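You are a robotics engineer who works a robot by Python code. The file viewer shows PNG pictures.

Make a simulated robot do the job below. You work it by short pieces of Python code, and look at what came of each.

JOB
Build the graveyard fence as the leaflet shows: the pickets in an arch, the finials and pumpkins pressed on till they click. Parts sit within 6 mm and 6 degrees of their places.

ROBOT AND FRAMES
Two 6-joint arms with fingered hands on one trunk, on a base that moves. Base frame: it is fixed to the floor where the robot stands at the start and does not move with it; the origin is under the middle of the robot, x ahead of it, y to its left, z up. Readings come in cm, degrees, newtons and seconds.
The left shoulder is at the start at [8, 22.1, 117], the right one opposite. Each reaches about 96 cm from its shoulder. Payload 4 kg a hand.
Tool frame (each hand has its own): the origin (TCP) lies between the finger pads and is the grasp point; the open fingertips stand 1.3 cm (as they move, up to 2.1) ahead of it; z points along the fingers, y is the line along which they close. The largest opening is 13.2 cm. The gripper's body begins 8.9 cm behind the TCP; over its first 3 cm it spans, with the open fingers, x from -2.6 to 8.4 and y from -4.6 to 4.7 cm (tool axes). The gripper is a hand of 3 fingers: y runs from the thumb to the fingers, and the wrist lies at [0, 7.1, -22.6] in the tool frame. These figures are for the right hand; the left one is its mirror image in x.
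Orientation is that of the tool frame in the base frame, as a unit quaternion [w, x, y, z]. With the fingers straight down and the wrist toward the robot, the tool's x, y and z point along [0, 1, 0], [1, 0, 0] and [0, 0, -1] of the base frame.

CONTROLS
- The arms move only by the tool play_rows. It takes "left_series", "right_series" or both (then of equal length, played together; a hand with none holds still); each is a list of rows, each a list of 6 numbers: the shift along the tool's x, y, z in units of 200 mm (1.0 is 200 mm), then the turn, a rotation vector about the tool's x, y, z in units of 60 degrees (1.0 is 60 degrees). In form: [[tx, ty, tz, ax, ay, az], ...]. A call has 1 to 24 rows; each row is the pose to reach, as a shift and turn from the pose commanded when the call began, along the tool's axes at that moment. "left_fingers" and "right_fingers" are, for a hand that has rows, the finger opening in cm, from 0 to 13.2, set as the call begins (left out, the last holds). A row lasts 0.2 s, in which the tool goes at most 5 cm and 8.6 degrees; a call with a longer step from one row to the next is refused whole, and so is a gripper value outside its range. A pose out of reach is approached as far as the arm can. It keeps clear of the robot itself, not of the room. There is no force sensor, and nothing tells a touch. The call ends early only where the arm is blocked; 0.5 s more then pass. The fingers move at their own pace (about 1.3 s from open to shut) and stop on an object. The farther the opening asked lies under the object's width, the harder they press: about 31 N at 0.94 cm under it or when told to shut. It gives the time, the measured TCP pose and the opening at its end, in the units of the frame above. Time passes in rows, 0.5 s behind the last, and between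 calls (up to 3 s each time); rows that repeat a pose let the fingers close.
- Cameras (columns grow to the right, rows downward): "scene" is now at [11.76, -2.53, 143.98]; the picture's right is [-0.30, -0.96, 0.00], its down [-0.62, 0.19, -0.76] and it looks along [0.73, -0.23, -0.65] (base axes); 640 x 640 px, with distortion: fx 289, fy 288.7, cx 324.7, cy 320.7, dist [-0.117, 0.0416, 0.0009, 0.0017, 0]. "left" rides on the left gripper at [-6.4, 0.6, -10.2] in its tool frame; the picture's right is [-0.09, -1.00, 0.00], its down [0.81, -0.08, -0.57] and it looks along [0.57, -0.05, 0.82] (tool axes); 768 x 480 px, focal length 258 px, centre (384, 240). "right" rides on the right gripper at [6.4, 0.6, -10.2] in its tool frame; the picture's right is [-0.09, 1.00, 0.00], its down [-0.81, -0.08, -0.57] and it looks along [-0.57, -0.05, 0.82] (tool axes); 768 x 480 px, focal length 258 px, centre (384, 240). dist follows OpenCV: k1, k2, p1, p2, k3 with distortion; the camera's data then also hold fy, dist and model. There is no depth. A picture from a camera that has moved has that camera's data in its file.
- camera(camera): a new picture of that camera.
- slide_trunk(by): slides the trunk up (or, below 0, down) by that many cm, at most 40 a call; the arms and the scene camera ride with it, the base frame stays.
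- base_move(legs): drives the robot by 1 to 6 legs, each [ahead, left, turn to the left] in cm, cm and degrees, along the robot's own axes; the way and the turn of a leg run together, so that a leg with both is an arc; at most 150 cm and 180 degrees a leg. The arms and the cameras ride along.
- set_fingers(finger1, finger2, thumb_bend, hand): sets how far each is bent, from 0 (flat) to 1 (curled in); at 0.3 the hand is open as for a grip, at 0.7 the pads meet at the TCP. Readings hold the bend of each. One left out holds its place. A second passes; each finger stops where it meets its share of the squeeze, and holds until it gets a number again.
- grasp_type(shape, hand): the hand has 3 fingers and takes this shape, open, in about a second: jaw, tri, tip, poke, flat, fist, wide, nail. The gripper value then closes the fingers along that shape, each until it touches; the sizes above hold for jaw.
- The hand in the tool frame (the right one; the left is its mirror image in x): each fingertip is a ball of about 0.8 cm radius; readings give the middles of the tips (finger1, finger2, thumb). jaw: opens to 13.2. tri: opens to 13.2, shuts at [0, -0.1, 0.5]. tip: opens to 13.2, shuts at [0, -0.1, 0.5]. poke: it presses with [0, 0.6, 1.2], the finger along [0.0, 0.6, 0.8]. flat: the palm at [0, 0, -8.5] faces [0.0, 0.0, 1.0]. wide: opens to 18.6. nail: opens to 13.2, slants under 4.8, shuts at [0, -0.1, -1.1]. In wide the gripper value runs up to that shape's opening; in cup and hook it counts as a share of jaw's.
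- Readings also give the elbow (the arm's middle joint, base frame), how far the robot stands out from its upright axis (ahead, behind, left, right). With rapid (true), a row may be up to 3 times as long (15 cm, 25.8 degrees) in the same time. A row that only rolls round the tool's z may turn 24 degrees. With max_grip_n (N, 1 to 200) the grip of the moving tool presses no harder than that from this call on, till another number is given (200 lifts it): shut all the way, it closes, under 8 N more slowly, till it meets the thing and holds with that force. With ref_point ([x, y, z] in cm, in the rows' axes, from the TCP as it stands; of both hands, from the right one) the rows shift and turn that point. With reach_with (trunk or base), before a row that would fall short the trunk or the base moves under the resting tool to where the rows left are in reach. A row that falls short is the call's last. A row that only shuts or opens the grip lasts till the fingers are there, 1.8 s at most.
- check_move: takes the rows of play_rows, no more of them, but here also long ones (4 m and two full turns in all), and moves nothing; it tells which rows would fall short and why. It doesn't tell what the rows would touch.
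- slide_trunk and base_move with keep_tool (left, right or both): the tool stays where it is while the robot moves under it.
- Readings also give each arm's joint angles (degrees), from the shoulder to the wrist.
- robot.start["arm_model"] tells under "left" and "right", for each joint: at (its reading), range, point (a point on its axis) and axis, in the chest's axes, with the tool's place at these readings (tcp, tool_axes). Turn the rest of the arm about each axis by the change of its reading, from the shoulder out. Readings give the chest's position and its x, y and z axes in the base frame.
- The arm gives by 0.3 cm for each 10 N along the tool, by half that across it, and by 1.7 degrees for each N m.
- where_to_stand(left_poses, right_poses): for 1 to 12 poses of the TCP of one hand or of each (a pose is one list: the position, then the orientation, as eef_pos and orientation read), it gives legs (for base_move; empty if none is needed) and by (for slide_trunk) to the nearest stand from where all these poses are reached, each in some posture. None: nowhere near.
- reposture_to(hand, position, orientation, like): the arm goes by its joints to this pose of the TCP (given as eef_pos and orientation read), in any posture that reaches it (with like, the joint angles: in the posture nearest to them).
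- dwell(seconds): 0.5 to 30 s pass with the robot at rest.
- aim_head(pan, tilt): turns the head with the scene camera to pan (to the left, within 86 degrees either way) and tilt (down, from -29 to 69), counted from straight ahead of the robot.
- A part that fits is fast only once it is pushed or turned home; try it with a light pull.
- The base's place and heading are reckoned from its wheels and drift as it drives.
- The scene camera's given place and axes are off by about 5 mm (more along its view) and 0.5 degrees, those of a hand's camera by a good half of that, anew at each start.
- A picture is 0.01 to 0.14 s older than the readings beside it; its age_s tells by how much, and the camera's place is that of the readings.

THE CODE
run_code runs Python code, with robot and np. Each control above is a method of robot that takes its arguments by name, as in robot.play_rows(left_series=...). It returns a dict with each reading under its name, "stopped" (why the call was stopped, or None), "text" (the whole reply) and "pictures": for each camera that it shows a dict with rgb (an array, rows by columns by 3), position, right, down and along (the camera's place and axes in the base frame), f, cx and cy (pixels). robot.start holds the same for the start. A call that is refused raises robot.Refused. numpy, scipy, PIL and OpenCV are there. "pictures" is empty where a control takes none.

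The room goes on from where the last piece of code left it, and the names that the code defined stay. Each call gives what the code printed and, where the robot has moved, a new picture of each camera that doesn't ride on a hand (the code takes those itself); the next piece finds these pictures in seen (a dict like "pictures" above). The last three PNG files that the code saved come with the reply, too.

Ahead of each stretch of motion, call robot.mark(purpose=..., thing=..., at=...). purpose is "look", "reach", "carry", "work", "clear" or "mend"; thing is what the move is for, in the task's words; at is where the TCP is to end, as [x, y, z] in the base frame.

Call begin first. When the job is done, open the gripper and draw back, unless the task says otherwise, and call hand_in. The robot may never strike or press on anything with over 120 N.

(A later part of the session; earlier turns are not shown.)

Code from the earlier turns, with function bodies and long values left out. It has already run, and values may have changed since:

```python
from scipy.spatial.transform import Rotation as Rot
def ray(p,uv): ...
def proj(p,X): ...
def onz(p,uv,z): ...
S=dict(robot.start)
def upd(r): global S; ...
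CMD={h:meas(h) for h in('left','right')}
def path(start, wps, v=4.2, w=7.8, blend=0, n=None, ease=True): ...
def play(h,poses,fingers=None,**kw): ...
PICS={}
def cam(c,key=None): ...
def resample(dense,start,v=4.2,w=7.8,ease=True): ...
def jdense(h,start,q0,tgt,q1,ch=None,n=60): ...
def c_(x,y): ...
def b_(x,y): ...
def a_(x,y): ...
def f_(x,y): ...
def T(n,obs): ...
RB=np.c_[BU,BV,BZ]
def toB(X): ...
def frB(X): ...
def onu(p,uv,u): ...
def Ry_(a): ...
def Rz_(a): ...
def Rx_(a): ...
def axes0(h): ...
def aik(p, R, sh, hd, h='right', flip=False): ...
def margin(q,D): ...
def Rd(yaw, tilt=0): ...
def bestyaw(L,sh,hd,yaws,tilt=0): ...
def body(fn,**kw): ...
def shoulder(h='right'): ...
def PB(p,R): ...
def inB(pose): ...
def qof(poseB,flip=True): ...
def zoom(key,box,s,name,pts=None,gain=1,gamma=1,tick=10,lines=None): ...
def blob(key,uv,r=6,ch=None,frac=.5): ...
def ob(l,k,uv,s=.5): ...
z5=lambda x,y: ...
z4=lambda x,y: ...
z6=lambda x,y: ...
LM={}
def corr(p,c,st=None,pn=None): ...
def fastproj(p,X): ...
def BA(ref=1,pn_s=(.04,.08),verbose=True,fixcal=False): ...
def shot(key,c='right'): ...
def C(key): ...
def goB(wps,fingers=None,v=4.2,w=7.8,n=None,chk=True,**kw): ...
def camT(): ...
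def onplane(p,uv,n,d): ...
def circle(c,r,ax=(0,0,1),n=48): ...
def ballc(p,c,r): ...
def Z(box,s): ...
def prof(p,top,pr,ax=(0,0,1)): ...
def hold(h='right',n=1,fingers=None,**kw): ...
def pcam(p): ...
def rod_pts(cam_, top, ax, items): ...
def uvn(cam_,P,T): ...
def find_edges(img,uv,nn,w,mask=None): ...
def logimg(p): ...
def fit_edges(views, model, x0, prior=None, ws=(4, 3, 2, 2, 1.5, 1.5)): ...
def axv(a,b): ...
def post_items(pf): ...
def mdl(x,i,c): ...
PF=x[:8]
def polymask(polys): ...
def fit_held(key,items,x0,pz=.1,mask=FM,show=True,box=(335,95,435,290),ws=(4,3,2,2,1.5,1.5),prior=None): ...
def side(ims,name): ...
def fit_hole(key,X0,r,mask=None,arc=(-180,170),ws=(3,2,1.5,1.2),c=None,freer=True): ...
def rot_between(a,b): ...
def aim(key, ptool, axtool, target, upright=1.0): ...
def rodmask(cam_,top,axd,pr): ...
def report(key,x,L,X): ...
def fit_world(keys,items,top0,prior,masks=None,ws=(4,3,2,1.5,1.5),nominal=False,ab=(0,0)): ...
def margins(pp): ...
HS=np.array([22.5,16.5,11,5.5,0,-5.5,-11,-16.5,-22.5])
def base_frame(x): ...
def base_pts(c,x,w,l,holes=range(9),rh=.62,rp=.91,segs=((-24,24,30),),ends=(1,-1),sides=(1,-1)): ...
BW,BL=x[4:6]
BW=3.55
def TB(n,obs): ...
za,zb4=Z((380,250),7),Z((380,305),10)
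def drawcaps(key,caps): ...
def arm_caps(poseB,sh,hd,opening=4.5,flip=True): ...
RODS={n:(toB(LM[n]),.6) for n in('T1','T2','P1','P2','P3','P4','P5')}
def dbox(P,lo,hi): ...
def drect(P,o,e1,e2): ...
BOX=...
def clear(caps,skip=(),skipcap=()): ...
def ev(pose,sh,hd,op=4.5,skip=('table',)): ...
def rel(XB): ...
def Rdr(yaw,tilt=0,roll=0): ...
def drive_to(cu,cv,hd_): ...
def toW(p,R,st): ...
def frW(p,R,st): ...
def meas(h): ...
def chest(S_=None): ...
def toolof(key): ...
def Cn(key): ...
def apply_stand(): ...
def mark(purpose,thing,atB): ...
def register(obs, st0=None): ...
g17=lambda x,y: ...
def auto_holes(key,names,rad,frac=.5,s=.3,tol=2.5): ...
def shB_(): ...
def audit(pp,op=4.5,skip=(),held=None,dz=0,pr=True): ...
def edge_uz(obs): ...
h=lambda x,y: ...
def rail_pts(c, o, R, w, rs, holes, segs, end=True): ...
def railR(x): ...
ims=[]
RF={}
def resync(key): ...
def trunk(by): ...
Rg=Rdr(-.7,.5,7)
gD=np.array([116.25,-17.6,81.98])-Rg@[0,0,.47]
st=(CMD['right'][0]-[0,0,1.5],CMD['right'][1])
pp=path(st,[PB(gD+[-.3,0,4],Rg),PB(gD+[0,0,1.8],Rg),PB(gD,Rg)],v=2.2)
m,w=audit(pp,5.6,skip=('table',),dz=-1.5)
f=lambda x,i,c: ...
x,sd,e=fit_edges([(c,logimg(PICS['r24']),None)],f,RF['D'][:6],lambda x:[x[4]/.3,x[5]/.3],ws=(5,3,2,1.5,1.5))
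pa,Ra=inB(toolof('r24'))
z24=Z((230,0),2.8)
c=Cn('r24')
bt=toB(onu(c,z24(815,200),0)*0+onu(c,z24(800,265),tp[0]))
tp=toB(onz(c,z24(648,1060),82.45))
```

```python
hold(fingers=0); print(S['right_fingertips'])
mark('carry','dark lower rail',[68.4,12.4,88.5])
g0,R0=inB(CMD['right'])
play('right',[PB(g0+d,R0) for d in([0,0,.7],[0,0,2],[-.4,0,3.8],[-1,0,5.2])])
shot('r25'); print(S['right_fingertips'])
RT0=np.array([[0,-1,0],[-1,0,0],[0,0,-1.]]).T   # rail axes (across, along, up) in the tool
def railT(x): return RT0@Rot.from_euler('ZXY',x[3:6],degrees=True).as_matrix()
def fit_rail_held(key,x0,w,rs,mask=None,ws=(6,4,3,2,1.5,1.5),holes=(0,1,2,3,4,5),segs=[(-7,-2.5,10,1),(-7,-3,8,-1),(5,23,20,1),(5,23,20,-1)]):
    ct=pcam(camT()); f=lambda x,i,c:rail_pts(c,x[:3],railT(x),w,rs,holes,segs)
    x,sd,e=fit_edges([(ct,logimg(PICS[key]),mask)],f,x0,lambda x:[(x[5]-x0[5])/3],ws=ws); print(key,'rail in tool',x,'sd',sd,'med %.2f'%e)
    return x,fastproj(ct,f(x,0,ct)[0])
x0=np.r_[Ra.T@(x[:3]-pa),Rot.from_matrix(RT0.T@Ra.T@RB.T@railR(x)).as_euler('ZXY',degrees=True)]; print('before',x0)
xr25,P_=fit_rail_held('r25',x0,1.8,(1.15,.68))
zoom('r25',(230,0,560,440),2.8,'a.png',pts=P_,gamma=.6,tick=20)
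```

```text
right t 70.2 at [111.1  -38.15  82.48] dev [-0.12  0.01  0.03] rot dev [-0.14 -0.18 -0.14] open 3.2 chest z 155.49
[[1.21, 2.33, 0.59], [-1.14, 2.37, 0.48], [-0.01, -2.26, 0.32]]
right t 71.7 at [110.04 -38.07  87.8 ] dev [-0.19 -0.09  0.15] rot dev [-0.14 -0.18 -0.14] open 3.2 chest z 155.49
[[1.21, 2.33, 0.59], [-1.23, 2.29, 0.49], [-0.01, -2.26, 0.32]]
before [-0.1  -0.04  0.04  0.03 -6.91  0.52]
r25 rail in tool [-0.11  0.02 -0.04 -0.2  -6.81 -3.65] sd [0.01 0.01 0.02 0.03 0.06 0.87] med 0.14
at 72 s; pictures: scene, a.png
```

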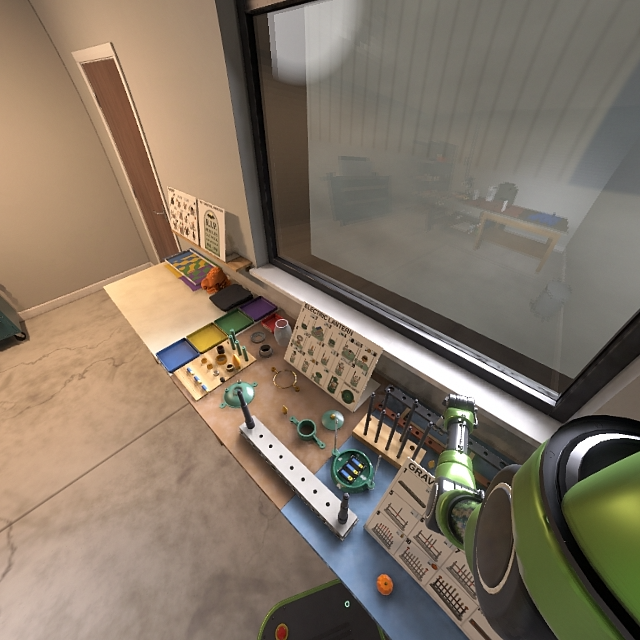

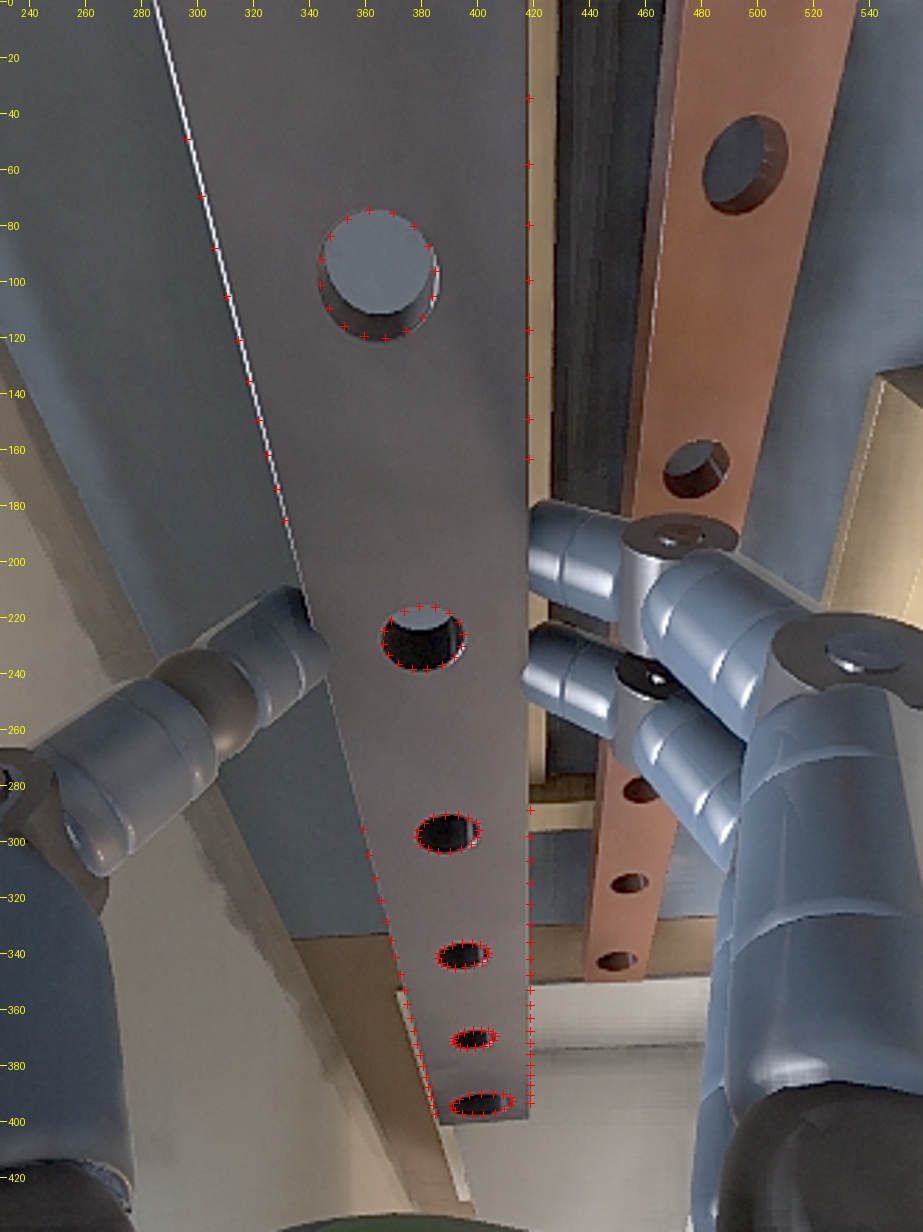

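```python
def rail_cmd(xr,oB,yaw):
    # tool pose (bench) that puts the rail's top centre at oB, level, at this yaw
    Rr=Rz_(np.radians(yaw)); R=Rr@railT(xr).T; return np.array(oB,float)-R@xr[:3],R
xr=xr25.copy(); xr[5]=-3
held=dict(rail=(xr[:3]+railT(xr)@[0,-23,-.6],xr[:3]+railT(xr)@[0,23,-.6],1.9))
g0,R0=inB(CMD['right'])
wps=[(np.array([112.8,-17.8,96.]),R0),(np.array([111.3,-17.8,108.]),R0),(np.array([108,-16,116.]),R0),rail_cmd(xr,[96,-9,117.5],0),rail_cmd(xr,[81,2,113],0)]
pp=path(CMD['right'],[PB(*w) for w in wps],v=3.8)
m,w=audit(pp,3.2,skip=('table',),held=held)
print([ev(rail_cmd(xr,[68.45,12.46,z],0),*shB_(),3.2,skip=('table','fbase')) for z in(109,100,88.6)])
```

```text
0 [114.62 -17.7   89.4 ] m 19 D 64.3 [  42.   66.  -11.  -41. -153.] [(2.0, 'sill', 'tha'), (3.3, 'T1', 'fore3')]
1 [113.51 -17.77  92.92] m 17 D 61.2 [  42.   76.  -10.  -48. -155.] [(3.0, 'sill', 'tha'), (3.7, 'T1', 'fore3')]
2 [112.71 -17.8   96.5 ] m 16 D 58.3 [  41.   84.   -9.  -55. -156.] [(4.7, 'sill', 'thb'), (4.9, 'leaf2', 'rail')]
3 [112.25 -17.82 100.18] m 15 D 55.7 [  41.   91.   -9.  -61. -157.] [(4.9, 'leaf2', 'rail'), (6.5, 'sill', 'thb')]
4 [111.89 -17.82 103.89] m 15 D 53.3 [  41.   97.   -8.  -67. -157.] [(5.5, 'leaf2', 'rail'), (7.6, 'T2', 'rail')]
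5 [111.39 -17.8  107.51] m 14 D 51.0 [  41.  102.   -8.  -73. -158.] [(6.6, 'leaf2', 'rail'), (7.1, 'T2', 'rail')]
6 [110.46 -17.46 111.43] m 14 D 48.4 [  40.  108.   -8.  -80. -158.] [(6.5, 'T2', 'rail'), (7.9, 'P2', 'rail')]
7 [108.96 -16.56 115.06] m 14 D 45.9 [  38.  113.   -9.  -86. -158.] [(7.0, 'T2', 'rail'), (8.6, 'T1', 'f1b')]
8 [106.99 -15.45 116.32] m 16 D 44.3 [  36.  116.  -11.  -90. -156.] [(6.7, 'T2', 'rail'), (7.8, 'T1', 'f1c')]
9 [104.02 -13.81 116.88] m 18 D 42.6 [  32.  120.  -13.  -93. -154.] [(5.7, 'T2', 'rail'), (5.9, 'T1', 'f1c')]
10 [100.48 -11.81 117.26] m 18 D 40.8 [  27.  123.  -15.  -97. -151.] [(4.4, 'T1', 'rail'), (5.9, 'T2', 'rail')]
11 [ 96.99  -9.72 117.43] m 15 D 39.5 [  22.  126.  -18. -100. -148.] [(4.1, 'T1', 'rail'), (6.1, 'P1', 'rail')]
12 [ 93.93  -7.74 117.35] m 14 D 38.6 [  16.  127.  -21. -101. -144.] [(3.8, 'T1', 'rail'), (5.9, 'P1', 'rail')]
13 [ 90.96  -5.7  116.91] m 13 D 38.3 [  11.  128.  -24. -102. -140.] [(5.0, 'T1', 'rail'), (6.6, 'P1', 'rail')]
14 [ 88.04  -3.61 116.14] m 12 D 38.5 [   5.  128.  -27. -103. -135.] [(7.4, 'T1', 'rail'), (7.4, 'leaf', 'rail')]
15 [ 85.18  -1.46 115.06] m 12 D 39.3 [  -1.  126.  -30. -103. -130.] [(6.4, 'leaf', 'rail'), (7.8, 'lanR', 'rail')]
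16 [ 82.39   0.76 113.71] m 12 D 40.6 [  -7.  124.  -32. -103. -125.] [(6.2, 'leaf', 'rail'), (6.3, 'lanR', 'rail')]
17 [ 81.02   1.9  112.94] m 12 D 41.5 [ -10.  122.  -33. -103. -122.] [(5.7, 'lanL', 'rail'), (6.0, 'lanR', 'rail')]
rows 18 min margin 11.6 worst (2.0, 'sill', 'tha')
[(9.6, (10.1, 'postR', 'fore1')), (21.0, (8.2, 'postR', 'fore1')), (36.5, (4.6, 'postR', 'fore1'))]
at 72 s; pictures: none, as the robot has not moved
```

```python
play('right',pp)
shot('r26'); shot('s26','scene')
xr26,P_=fit_rail_held('r26',xr,1.8,(1.15,.68),ws=(3,2,1.5,1.5))
zoom('r26',(330,0,768,420),2.8,'a.png',pts=np.vstack([P_,proj(Cn('r26'),np.array([LM['H%d'%i] for i in range(1,10)])),proj(Cn('r26'),frB([[68.48,34.96,106.25],[68.43,-10.05,106.25]]))]),gamma=.8,tick=20)
zoom('s26',(210,350,450,570),4.5,'b.png')
```

```text
right t 76.6 at [ 80.16 -12.6  112.99] dev [0.11 0.02 0.05] rot dev [-0.16 -0.21 -0.34] open 3.16 chest z 155.42
r26 rail in tool [-0.13 -0.07 -0.04 -0.05 -6.77 -1.41] sd [0.01 0.01 0.02 0.04 0.06 0.9 ] med 0.21
at 77 s; pictures: scene, a.png, b.png
```

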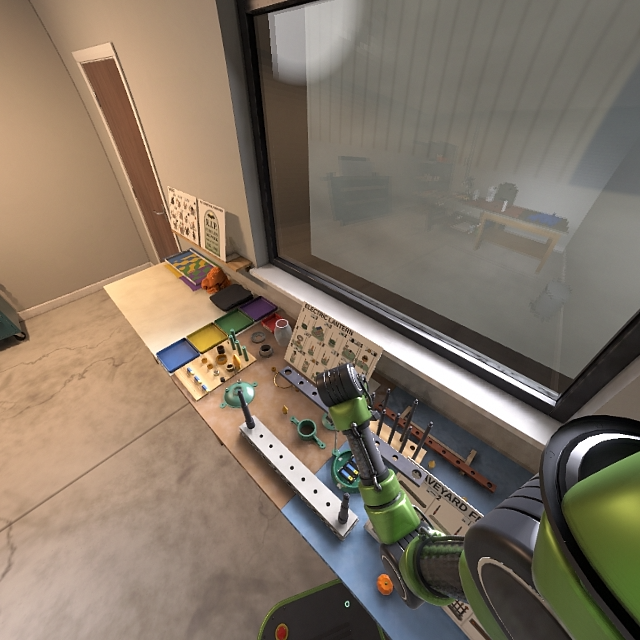

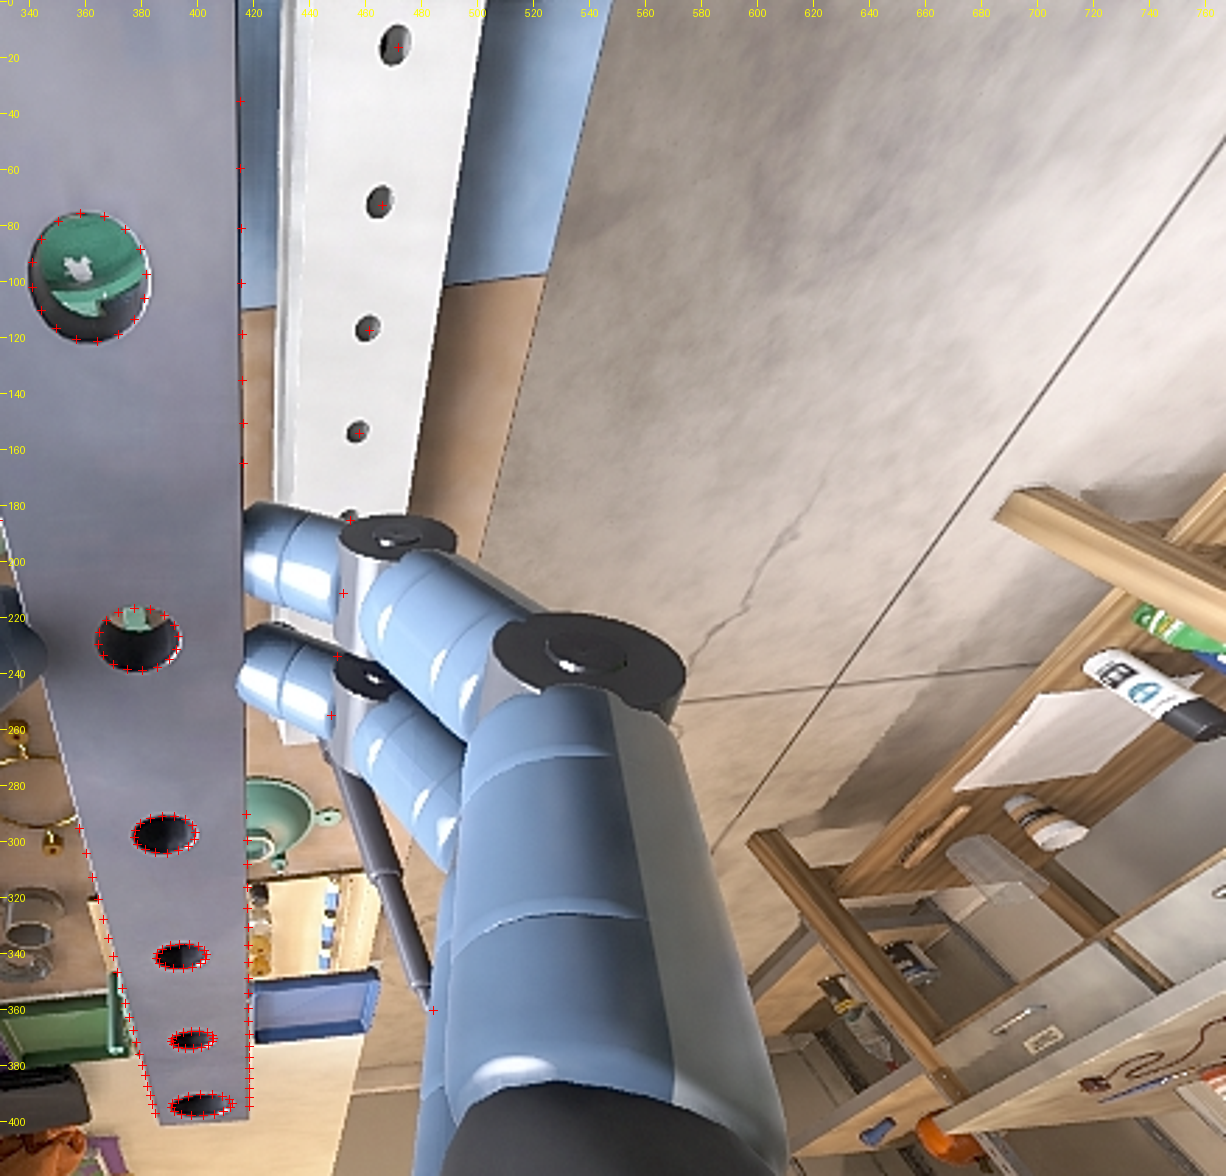

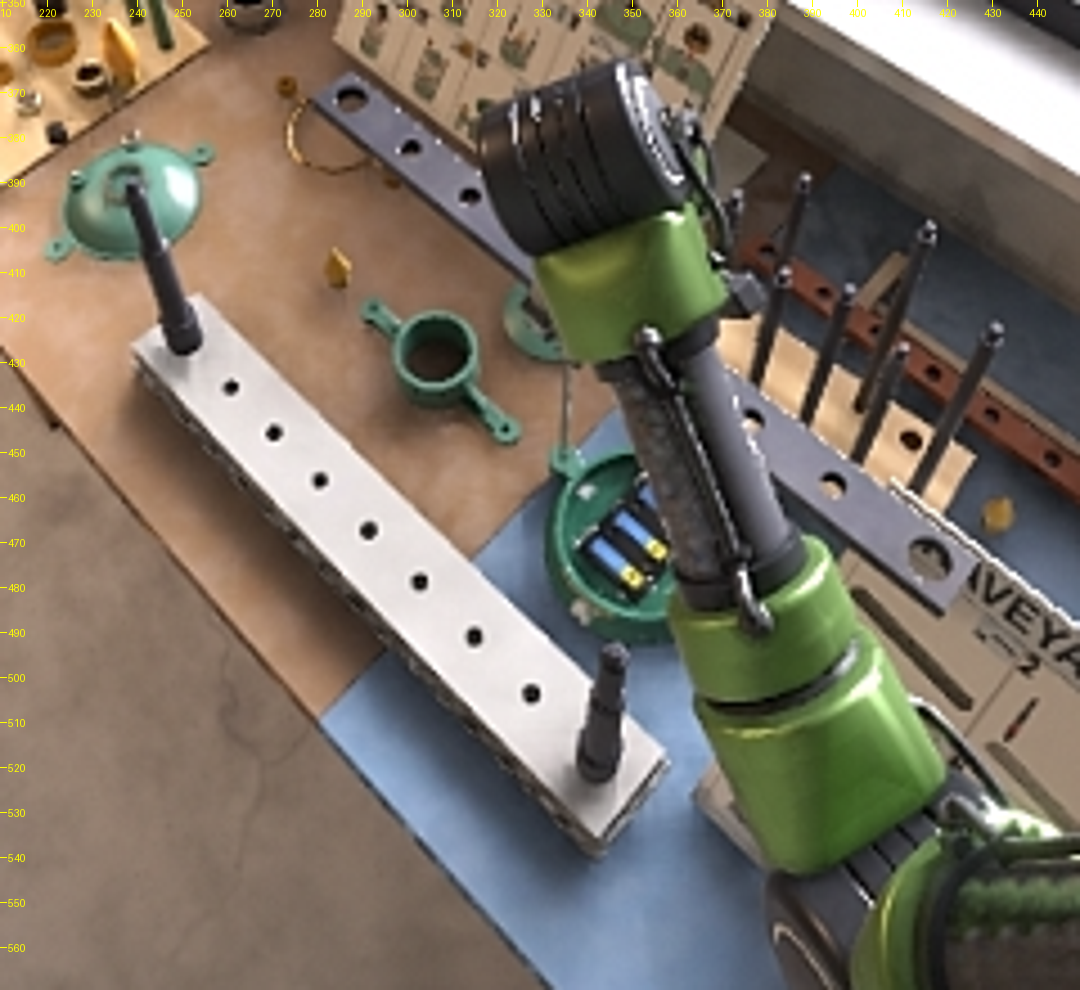

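```python
c=pcam(Cn('r26')); f=lambda x,i,c:base_pts(c,x,BW,BL,holes=(4,5,6,7),segs=((-17,3,20),),ends=(),sides=(-1,))
xb,sd,e=fit_edges([(c,logimg(PICS['r26']),None)],f,[68.45,12.46,0,83.73],lambda x:[(x[3]-83.73)/.1,x[2]/.3],ws=(2.5,1.5,1.2,1.2)); print('base in r26',xb,sd,e)
xl,P_=fit_world(['r26'],[('sil',2,8,.8,1,10),('sil',2,8,.8,-1,10),('sil',9,17,1.1,1,10),('sil',9,17,1.1,-1,10)],[68.5,34.96,106.25],lambda x:[(x[2]-106.25)/.05,(x[1]-34.96)/.1,x[3]/.1,x[4]/.1],nominal=True,ws=(2,1.5))
cs=pcam(Cn('s26')); f=lambda x,i,c:base_pts(c,x,BW,BL,holes=range(1,8),segs=((-20,20,30),),ends=(),sides=())
xbs,sd,e=fit_edges([(cs,logimg(PICS['s26']),None)],f,[68.45,12.46,0,83.73],lambda x:[(x[3]-83.73)/.02],ws=(2,1.5,1.2,1.2)); print('base in s26',xbs,sd,e)
for v in(34.96,-10.04):
    fit_world(['s26'],post_items(PF),[xbs[0],v,106.25],lambda x:[(x[2]-106.25)/.05],nominal=True,ws=(1.5,1.2,1.2))
fit_world(['r21'],post_items(PF),[68.43,-10.05,106.25],lambda x:[(x[2]-106.25)/.1],ws=(3,2,1.5,1.2))
fit_world(['r22'],post_items(PF),[68.43,-10.05,106.25],lambda x:[(x[2]-106.25)/.1],ws=(3,2,1.5,1.2))
pa,Ra=inB(toolof('r26')); o=pa+Ra@xr26[:3]; Rr=Ra@railT(xr26); print('rail by hand cam',o,Rot.from_matrix(Rr).as_euler('ZXY',degrees=True))
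f=lambda x,i,c:rail_pts(c,frB(x[:3]),railR(x),1.8,(1.15,.68),(0,1,2,7,8),[(9,23,12,1),(9,23,12,-1),(-23,-14,10,1)])
xs,sd,e=fit_edges([(cs,logimg(PICS['s26']),None)],f,np.r_[o,Rot.from_matrix(Rr).as_euler('ZXY',degrees=True)],lambda x:[(x[2]-o[2])/.1,x[4]/.2,x[5]/1],ws=(2,1.5,1.2,1.2)); print('rail in s26',xs,sd,e)
print('cmd',inB(CMD['right'])[0],'actual',pa,np.degrees(Rot.from_matrix(toolof('r26')[1]@CMD['right'][1].T).as_rotvec()))
```

```text
base in r26 [68.59 12.34 -0.06 83.75] [0.03 0.02 0.11 0.07] 0.08857102430991544
['r26'] top [ 68.56  34.97 106.25] lean u,v [-0.01 -0.  ] sd [0.04 0.1  0.05 0.09 0.1 ] med 0.08
base in s26 [68.35 12.56 -0.16 83.73] [0.04 0.04 0.21 0.02] 0.3058658926730343
['s26'] top [ 68.2   34.4  106.25] lean u,v [-0.52 -2.28] sd [0.09 0.14 0.05 0.37 0.43] med 0.17
['s26'] top [ 68.26  -9.98 106.25] lean u,v [ 0.02 -0.1 ] sd [0.06 0.05 0.05 0.22 0.22] med 0.24
['r21'] top [ 68.31  -9.89 106.16] lean u,v [0.06 0.19] sd [0.05 0.1  0.24 0.14 0.2 ] med 0.24
['r22'] top [ 67.55  -9.99 104.98] lean u,v [-1.    0.06] sd [0.23 0.03 0.37 0.37 0.13] med 0.32
rail by hand cam [ 81.14   2.04 113.  ] [-0.2   0.03  1.39]
rail in s26 [ 80.89   2.17 113.01  -0.25   0.03   0.52] [0.05 0.04 0.08 0.13 0.18 1.29] 0.18833484134159587
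cmd [ 81.02   1.9  112.94] actual [ 81.07   1.92 112.95] [-0.06 -0.18 -0.34]
at 77 s; pictures: none, as the robot has not moved
```

```python
def rel_cmd(key,poseB):
    # command that takes the tool from where picture key saw it to poseB
    pa,Ra=toolof(key); pc,Rc=PICS[key]['cmd']; p,R=PB(*poseB); return pc+(p-pa),R@Ra.T@Rc
xr=xr26.copy(); xr[5]=-2.2
tg=lambda z: rel_cmd('r26',rail_cmd(xr,[68.59,12.38,z],-.08))
pp=path(CMD['right'],[(tg(111.5)[0]+frB([2.5,-2,0]),tg(111.5)[1]),tg(109.3)],v=3.5)+[tg(z) for z in(108.4,107.6,106.8,106,105,103.6,102,100.6)]
audit(pp,3.2,skip=('table',),pr=False)
play('right',pp)
shot('r27'); shot('s27','scene')
xr27,P_=fit_rail_held('r27',xr,1.8,(1.15,.68),ws=(3,2,1.5,1.5),holes=(1,2,3,4,5))
zoom('r27',(360,350,450,440),10,'a.png',pts=P_,gamma=.8)
zoom('s27',(210,350,410,570),4.5,'b.png')
```

```text
rows 14 min margin 7.7 worst (6.8, 'lanL', 'thc')
right t 79.9 at [ 69.54   0.02 100.61] dev [-0.01  0.22  0.07] rot dev [-0.11  0.28 -0.05] open 3.2 chest z 155.42
r27 rail in tool [-0.17 -0.1   0.04  0.06 -6.47 -1.71] sd [0.01 0.01 0.02 0.03 0.08 0.97] med 0.20
at 80 s; pictures: scene, a.png, b.png
```

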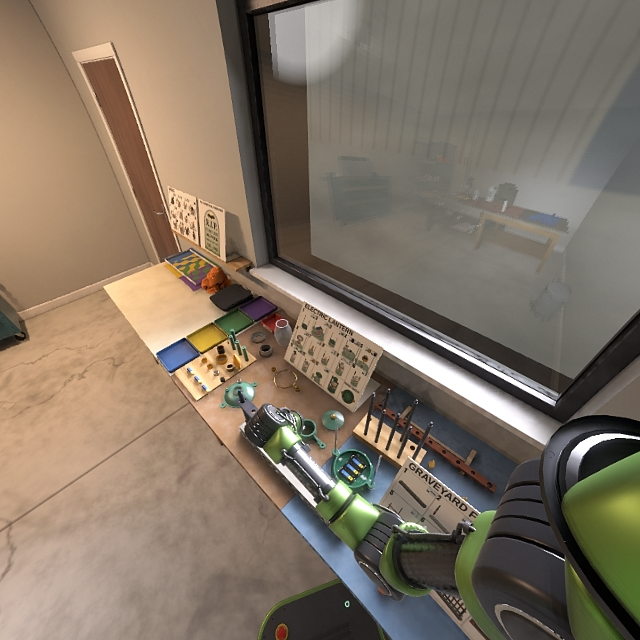

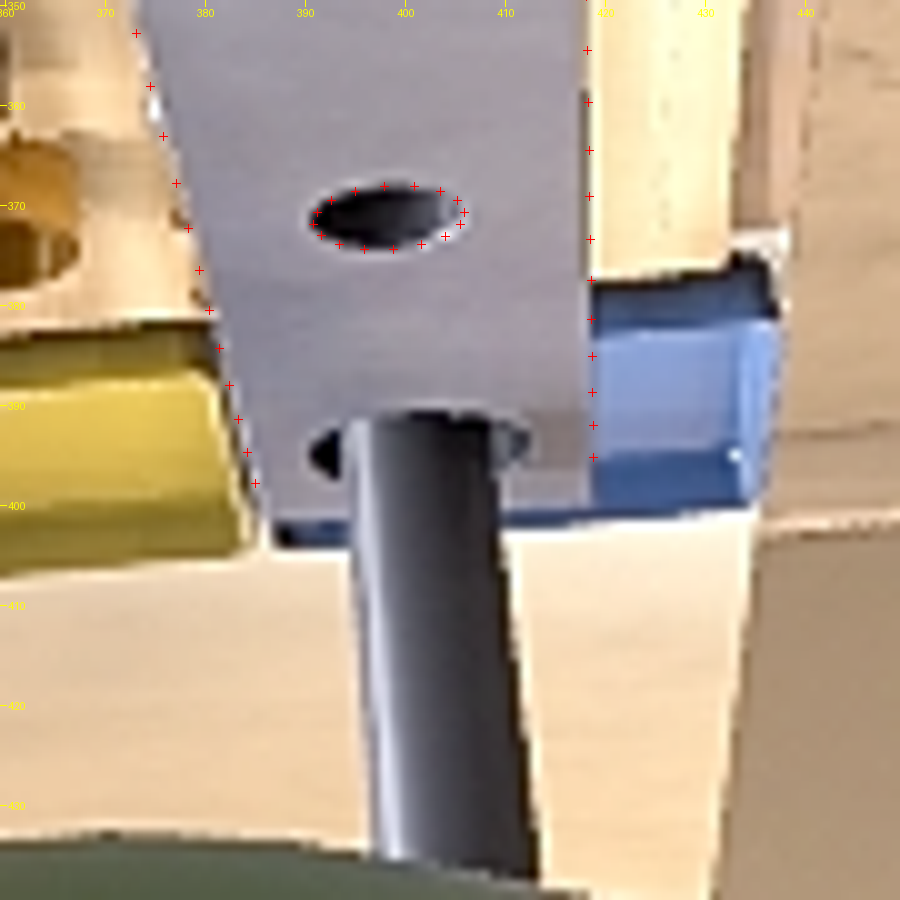

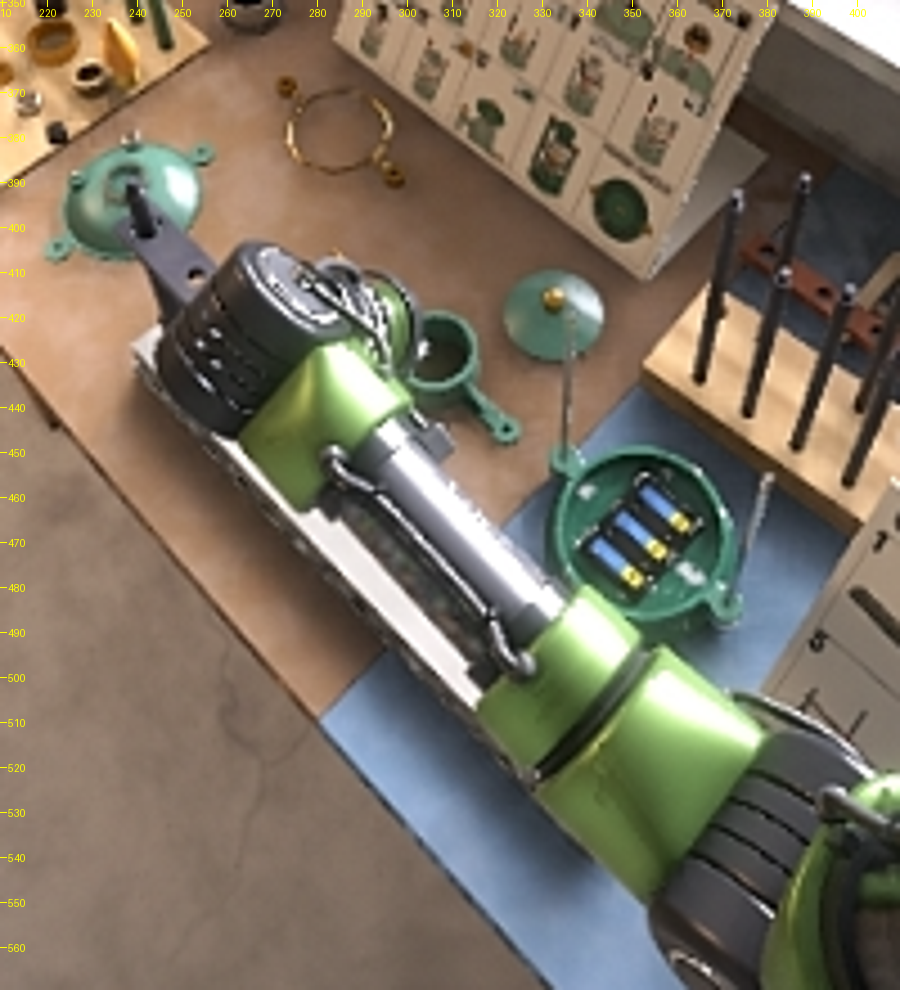

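```python
pa,Ra=inB(toolof('r27')); print(pa+Ra@xr27[:3],Rot.from_matrix(Ra@railT(xr27)).as_euler('ZXY',degrees=True))
t0=CMD['right']; dv=frB([0,-.1,0])
play('right',[(t0[0]+dv-[0,0,d],t0[1]) for d in(.8,1.5,2.1,2.7,3.4,4.4,5.6)])
shot('r28')
xr28,P_=fit_rail_held('r28',xr27,1.8,(1.15,.68),ws=(4,3,2,1.5,1.5),holes=(1,2,3,4,5))
zoom('r28',(340,280,450,440),6,'a.png',pts=P_,gamma=.8)
pa,Ra=inB(toolof('r28')); print(pa+Ra@xr28[:3],Rot.from_matrix(Ra@railT(xr28)).as_euler('ZXY',degrees=True))
```

```text
[ 68.71  12.42 100.57] [ 0.38 -0.01  0.8 ]
right t 81.7 at [69.59 -0.2  95.14] dev [0.05 0.1  0.2 ] rot dev [-0.11  0.28 -0.05] open 3.23 chest z 155.42
r28 rail in tool [-0.14 -0.13  0.02 -0.19 -5.89  1.59] sd [0.01 0.01 0.02 0.04 0.09 0.99] med 0.29
[68.59 12.35 95.11] [0.1  0.65 4.05]
at 82 s; pictures: scene, a.png
```

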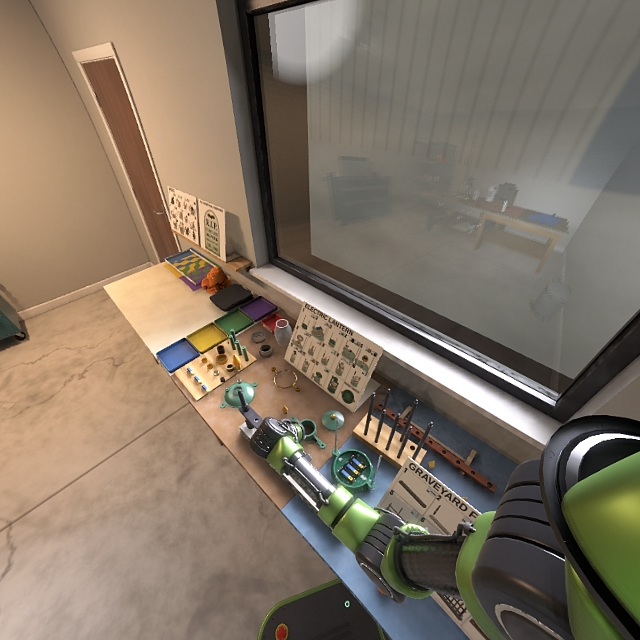

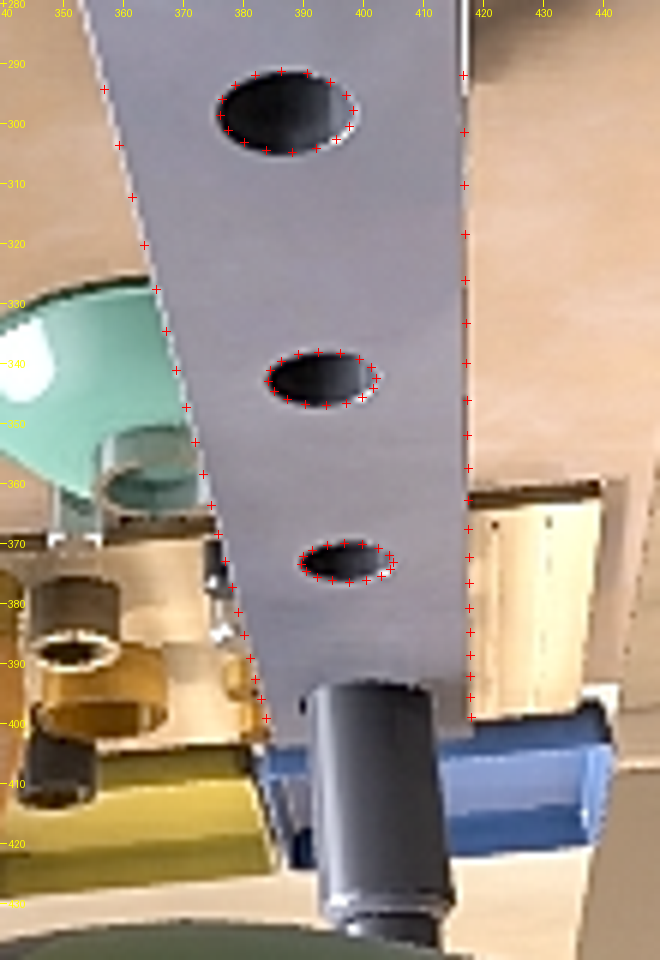

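```python
t0=CMD['right']; dv=frB([-.03,0,0])
play('right',[(t0[0]+dv-[0,0,d],t0[1]) for d in(1,2.4,3.8,5,5.9,6.5)])
shot('r29')
xr29,P_=fit_rail_held('r29',xr28,1.8,(1.15,.68),ws=(4,3,2,1.5,1.5),holes=(1,2,3,4,5))
zoom('r29',(250,0,560,440),2.6,'a.png',pts=P_,gamma=.8,tick=20)
pa,Ra=inB(toolof('r29')); print(pa+Ra@xr29[:3],Rot.from_matrix(Ra@railT(xr29)).as_euler('ZXY',degrees=True),S['right_fingertips'])
```

```text
right t 83.3 at [69.52 -0.08 89.09] dev [0.01 0.22 0.65] rot dev [-0.   -0.23  0.01] open 3.22 chest z 155.49
r29 rail in tool [-0.15 -0.13 -0.06 -0.22 -6.59  1.48] sd [0.01 0.01 0.02 0.03 0.08 0.86] med 0.21
[68.67 12.4  88.93] [-0.1   0.16  3.75] [[1.19, 2.17, 0.49], [-1.18, 2.14, 0.37], [-0.05, -2.44, 0.32]]
at 83 s; pictures: scene, a.png
```

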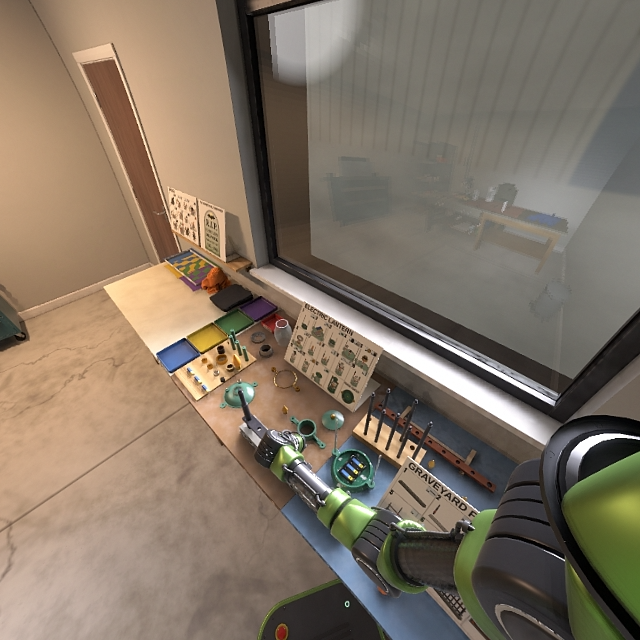

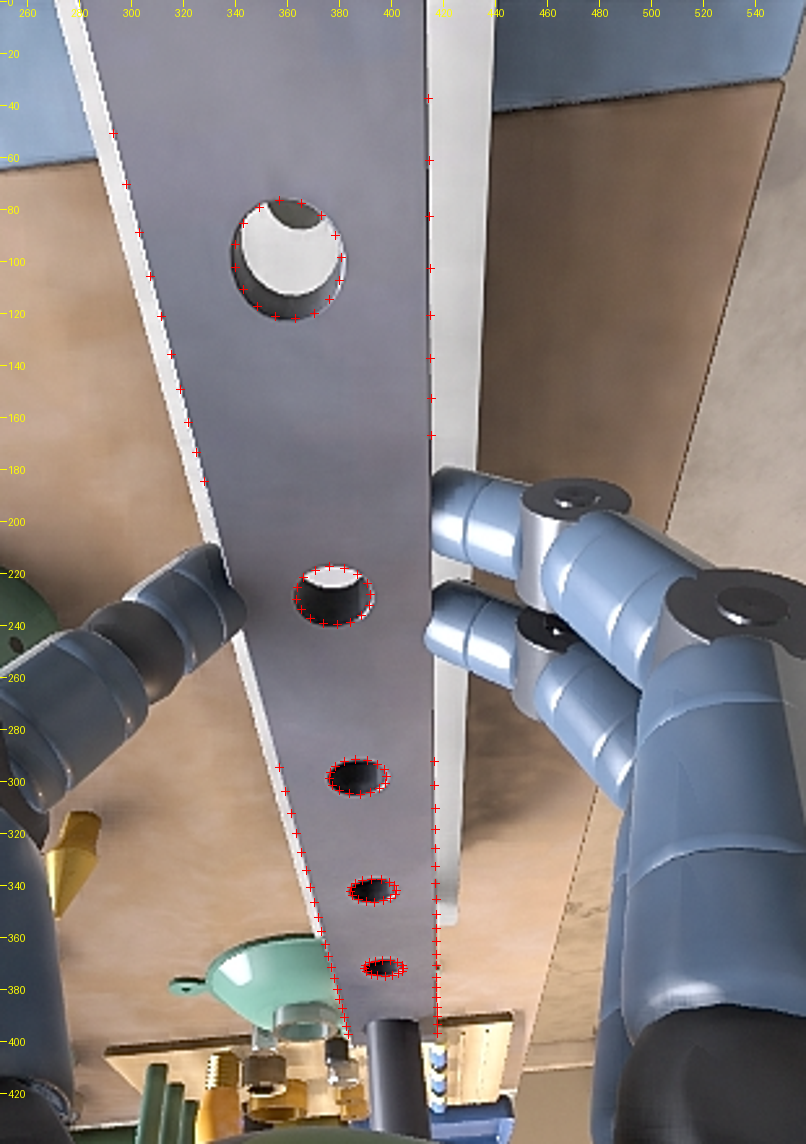

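```python
mark('clear','dark lower rail',[68.5,12.4,100])
play('right',[(CMD['right'][0]+[0,0,.55],CMD['right'][1])],fingers=5.2)
hold(n=2)
shot('r30')
BOX['rail1']=([66.6,-12,87.7],[70.3,37,89])
sh,hd=shB_(); print(sh,S['trunk travel left (down, up)'])
for dz in(0,1.5,3):
    for t in(-4,-7,-10):
        for ro in(7,10):
            caps,q,D=arm_caps((np.array([109.23,-17.6,82.3]),Rdr(-.8,t,ro)),sh+[0,0,dz],hd,4.8); print(dz,t,ro,'D %.1f'%D,clear(caps,('table',))[:3])
```

```text
right t 84.1 at [69.6  -0.21 89.14] dev [0.09 0.08 0.15] rot dev [-0.13  0.12 -0.06] open 4.13 chest z 155.44
right t 85.0 at [69.59 -0.25 89.17] dev [0.09 0.04 0.18] rot dev [-0.2   0.2   0.03] open 5.14 chest z 155.45
[ 62.3  -34.74 155.47] [-80.7, 3.3]
0 -4 7 D 66.8 [(-0.1, 'rack', 'f1b'), (1.4, 'leaf', 'fore1'), (1.5, 'T1', 'fore3')]
0 -4 10 D 66.6 [(-0.1, 'rack', 'f1b'), (1.3, 'leaf', 'fore1'), (2.5, 'T1', 'fore3')]
0 -7 7 D 67.3 [(0.1, 'rack', 'f2c'), (1.6, 'leaf', 'fore1'), (2.0, 'T1', 'fore3')]
0 -7 10 D 67.2 [(0.1, 'rack', 'f1b'), (1.4, 'leaf', 'fore1'), (2.9, 'T1', 'fore3')]
0 -10 7 D 68.0 [(0.2, 'rack', 'f2c'), (2.0, 'leaf', 'fore1'), (2.6, 'T1', 'fore3')]
0 -10 10 D 67.8 [(0.3, 'rack', 'f1c'), (1.8, 'leaf', 'fore1'), (3.4, 'T1', 'fore3')]
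1.5 -4 7 D 67.9 [(-0.1, 'rack', 'f1b'), (1.5, 'T1', 'fore3'), (2.4, 'leaf', 'fore1')]
1.5 -4 10 D 67.8 [(-0.1, 'rack', 'f1b'), (2.3, 'leaf', 'fore1'), (2.5, 'T1', 'fore3')]
1.5 -7 7 D 68.4 [(0.1, 'rack', 'f2c'), (2.0, 'T1', 'fore3'), (2.8, 'leaf', 'fore1')]
1.5 -7 10 D 68.3 [(0.1, 'rack', 'f1b'), (2.6, 'leaf', 'fore1'), (2.9, 'T1', 'fore3')]
1.5 -10 7 D 69.1 [(0.2, 'rack', 'f2c'), (2.6, 'T1', 'fore3'), (3.4, 'leaf', 'fore1')]
1.5 -10 10 D 68.9 [(0.3, 'rack', 'f1c'), (3.2, 'leaf', 'fore1'), (3.4, 'T1', 'fore3')]
3 -4 7 D 69.1 [(-0.1, 'rack', 'f1b'), (1.5, 'T1', 'fore3'), (3.7, 'leaf', 'fore1')]
3 -4 10 D 68.9 [(-0.1, 'rack', 'f1b'), (2.5, 'T1', 'fore3'), (3.5, 'leaf', 'fore1')]
3 -7 7 D 69.6 [(0.1, 'rack', 'f2c'), (2.0, 'T1', 'fore3'), (4.2, 'leaf', 'fore1')]
3 -7 10 D 69.5 [(0.1, 'rack', 'f1b'), (2.9, 'T1', 'fore3'), (4.0, 'leaf', 'fore1')]
3 -10 7 D 70.2 [(0.2, 'rack', 'f2c'), (2.7, 'T1', 'fore3'), (4.9, 'leaf', 'fore1')]
3 -10 10 D 70.1 [(0.3, 'rack', 'f1c'), (3.5, 'T1', 'fore3'), (4.7, 'leaf', 'fore1')]
at 85 s; pictures: scene
```

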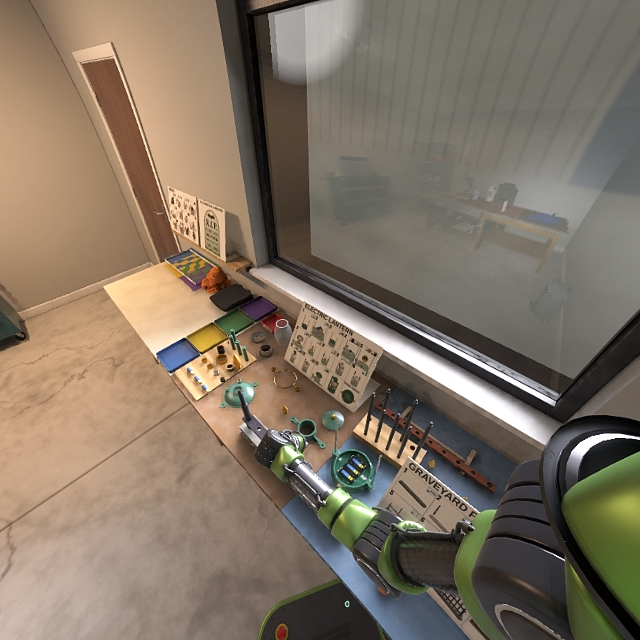

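```python
BOX['rack']=([92.8,-18.3,79],[104.45,6.6,83.65])
RODS['fin1']=(np.array([102.3,-21.7,84.8]),1.3)
Rg=Rdr(-.8,-6.5,8); gE=np.array([109.23-.02+.15,-19.0,81.82])-Rg@[0,0,.45]
g0,R0=inB(CMD['right']); st=PB(g0+[0,0,2.5],R0)
wps=[(g0+[0,0,10],R0),(np.array([74,9,111.]),Rdr(0,2,7)),(np.array([92,-8,119.]),Rdr(0,0,7)),(np.array([108.5,-18.5,113.]),Rdr(-.8,-3,8)),(np.array([110.5,-19,100.]),Rg),(gE+[.6,0,7],Rg)]
pp=path(st,[PB(*w) for w in wps],v=4.4)
m,w=audit(pp+[PB(gE,Rg)],4,skip=('table','rail1'),dz=2.5)
sh,hd=shB_(); print([ev((np.array([68.5,11,z]),Rdr(0,-6.5,8)),sh+[0,0,2.5],hd,2.2,skip=('table','fbase')) for z in(111,108,99)])
```

```text
0 [68.44 12.14 93.54] m 33 D 60.8 [-30.  77. -38. -82. -84.] [(7.6, 'postR', 'fore1'), (8.3, 'fbase', 'thc')]
1 [68.44 12.14 97.52] m 27 D 58.1 [-30.  85. -38. -88. -88.] [(8.9, 'postR', 'fore1'), (9.5, 'lanL', 'tha')]
2 [ 68.73  11.99 101.39] m 22 D 55.6 [-30.  91. -39. -93. -92.] [(9.3, 'lanL', 'tha'), (10.2, 'postR', 'fore1')]
3 [ 70.19  11.23 105.41] m 18 D 52.7 [-29.  98. -40. -97. -97.] [(8.9, 'lanL', 'thb'), (11.2, 'postR', 'fore1')]
4 [ 72.29  10.06 108.96] m 15 D 49.9 [ -26.  105.  -41. -100. -103.] [(8.4, 'lanL', 'thb'), (11.9, 'postR', 'fore1')]
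5 [ 74.39   8.73 111.37] m 14 D 47.7 [ -24.  109.  -42. -101. -108.] [(7.7, 'lanL', 'thc'), (12.4, 'postR', 'fore1')]
6 [ 76.63   6.87 113.23] m 13 D 45.4 [ -20.  114.  -41. -102. -113.] [(7.7, 'lanL', 'thc'), (12.8, 'postR', 'fore1')]
7 [ 79.19   4.4  114.95] m 13 D 42.9 [ -15.  119.  -39. -102. -118.] [(8.8, 'lanL', 'thc'), (13.0, 'P1', 'thb')]
8 [ 81.98   1.53 116.46] m 13 D 40.5 [ -10.  124.  -37. -102. -124.] [(10.9, 'lanL', 'thc'), (11.3, 'P1', 'thc')]
9 [ 84.93  -1.5  117.68] m 14 D 38.6 [  -3.  128.  -34. -101. -130.] [(10.4, 'P1', 'thc'), (12.7, 'lanL', 'f2c')]
10 [ 87.95  -4.47 118.54] m 15 D 37.3 [   4.  130.  -30. -100. -135.] [(10.8, 'P1', 'thc'), (11.9, 'P4', 'thc')]
11 [ 90.97  -7.17 118.97] m 16 D 36.8 [  11.  131.  -26.  -99. -140.] [(10.5, 'T1', 'thc'), (11.3, 'P4', 'thc')]
12 [ 94.13  -9.59 118.87] m 17 D 37.4 [  18.  130.  -21.  -97. -145.] [(8.4, 'T1', 'thc'), (9.6, 'T2', 'thc')]
13 [ 97.92 -12.21 118.21] m 20 D 39.0 [  26.  127.  -16.  -94. -149.] [(5.8, 'T1', 'f1c'), (8.3, 'T2', 'thc')]
14 [101.84 -14.75 117.1 ] m 18 D 41.5 [  33.  122.  -12.  -91. -154.] [(4.6, 'T1', 'f1c'), (8.3, 'T2', 'f2c')]
15 [105.33 -16.87 115.63] m 15 D 44.3 [  38.  116.   -8.  -87. -157.] [(5.9, 'T1', 'f1c'), (7.9, 'T2', 'f2c')]
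16 [107.82 -18.22 113.9 ] m 13 D 46.9 [  41.  111.   -6.  -84. -159.] [(7.1, 'T1', 'f2b'), (8.3, 'T2', 'f2c')]
17 [108.98 -18.63 111.75] m 13 D 49.0 [  43.  107.   -5.  -81. -159.] [(7.4, 'T1', 'f2b'), (8.2, 'T2', 'f2c')]
18 [109.8  -18.84 107.99] m 13 D 51.8 [  43.  100.   -4.  -75. -159.] [(7.5, 'T1', 'f2a'), (8.0, 'T2', 'f2b')]
19 [110.35 -18.97 103.45] m 13 D 55.0 [  44.   93.   -4.  -69. -159.] [(8.0, 'T1', 'f2a'), (8.3, 'T2', 'f2b')]
20 [110.5 -19.   99.2] m 13 D 57.8 [  44.   85.   -4.  -62. -159.] [(7.0, 'sill', 'thb'), (8.2, 'T1', 'f2a')]
21 [110.45 -19.01  95.24] m 14 D 60.3 [  44.   79.   -4.  -56. -158.] [(5.7, 'sill', 'tha'), (6.2, 'T1', 'fore3')]
22 [110.23 -19.04  91.26] m 14 D 62.9 [  44.   71.   -5.  -49. -158.] [(4.4, 'T1', 'fore3'), (5.7, 'sill', 'tha')]
23 [110.01 -19.06  89.26] m 15 D 64.1 [  44.   67.   -5.  -45. -157.] [(3.8, 'T1', 'fore3'), (4.8, 'fin1', 'f1c')]
24 [109.41 -19.06  82.26] m 13 D 68.9 [  44.   46.   -7.  -30. -154.] [(0.5, 'rack', 'f2b'), (1.0, 'fin1', 'f1b')]
rows 25 min margin 12.6 worst (0.5, 'rack', 'f2b')
[(10.0, (12.3, 'postR', 'fore1')), (13.9, (11.1, 'lanL', 'thb')), (26.2, (8.5, 'rail1', 'thc'))]
at 85 s; pictures: none, as the robot has not moved
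```

```python
trunk(2.5)
mark('reach','red upper rail',gE)
play('right',pp[:24],fingers=3.9)
shot('r31')
c=pcam(Cn('r31')); segs=[(-8,0,10,1),(-8,0,10,-1),(9,23,12,1),(9,23,12,-1)]
f=lambda x,i,c:rail_pts(c,frB(x[:3]),railR(x),1.3,(.86,.68),(0,1,2,3,4,5),segs)
x,sd,e=fit_edges([(c,logimg(PICS['r31']),None)],f,RF['E'][:6],lambda x:[x[4]/.3,x[5]/.3],ws=(5,3,2,1.5,1.5)); print(x,sd,e); xe=x
zoom('r31',(230,0,640,400),3,'a.png',pts=fastproj(c,f(x,0,c)[0]),gamma=.6,tick=20)
print(inB(toolof('r31'))[0],inB(CMD['right'])[0],S['right_fingertips'])
```

```text
trunk None [33.31, -36.33, 157.89] dev [0.01 0.1  0.19]
right t 91.5 at [104.69 -38.75  89.56] dev [-0.14 -0.32  0.3 ] rot dev [-0.16  0.17 -0.11] open 3.81 chest z 157.91
[109.26 -17.42  82.49  -0.87  -0.04  -0.04] [0.01 0.02 0.04 0.04 0.11 0.31] 0.11807085880546064
[110.06 -19.18  89.45] [110.01 -19.06  89.26] [[1.19, 2.7, 0.5], [-1.23, 2.68, 0.47], [0.02, -2.85, 0.41]]
at 92 s; pictures: scene, a.png
```

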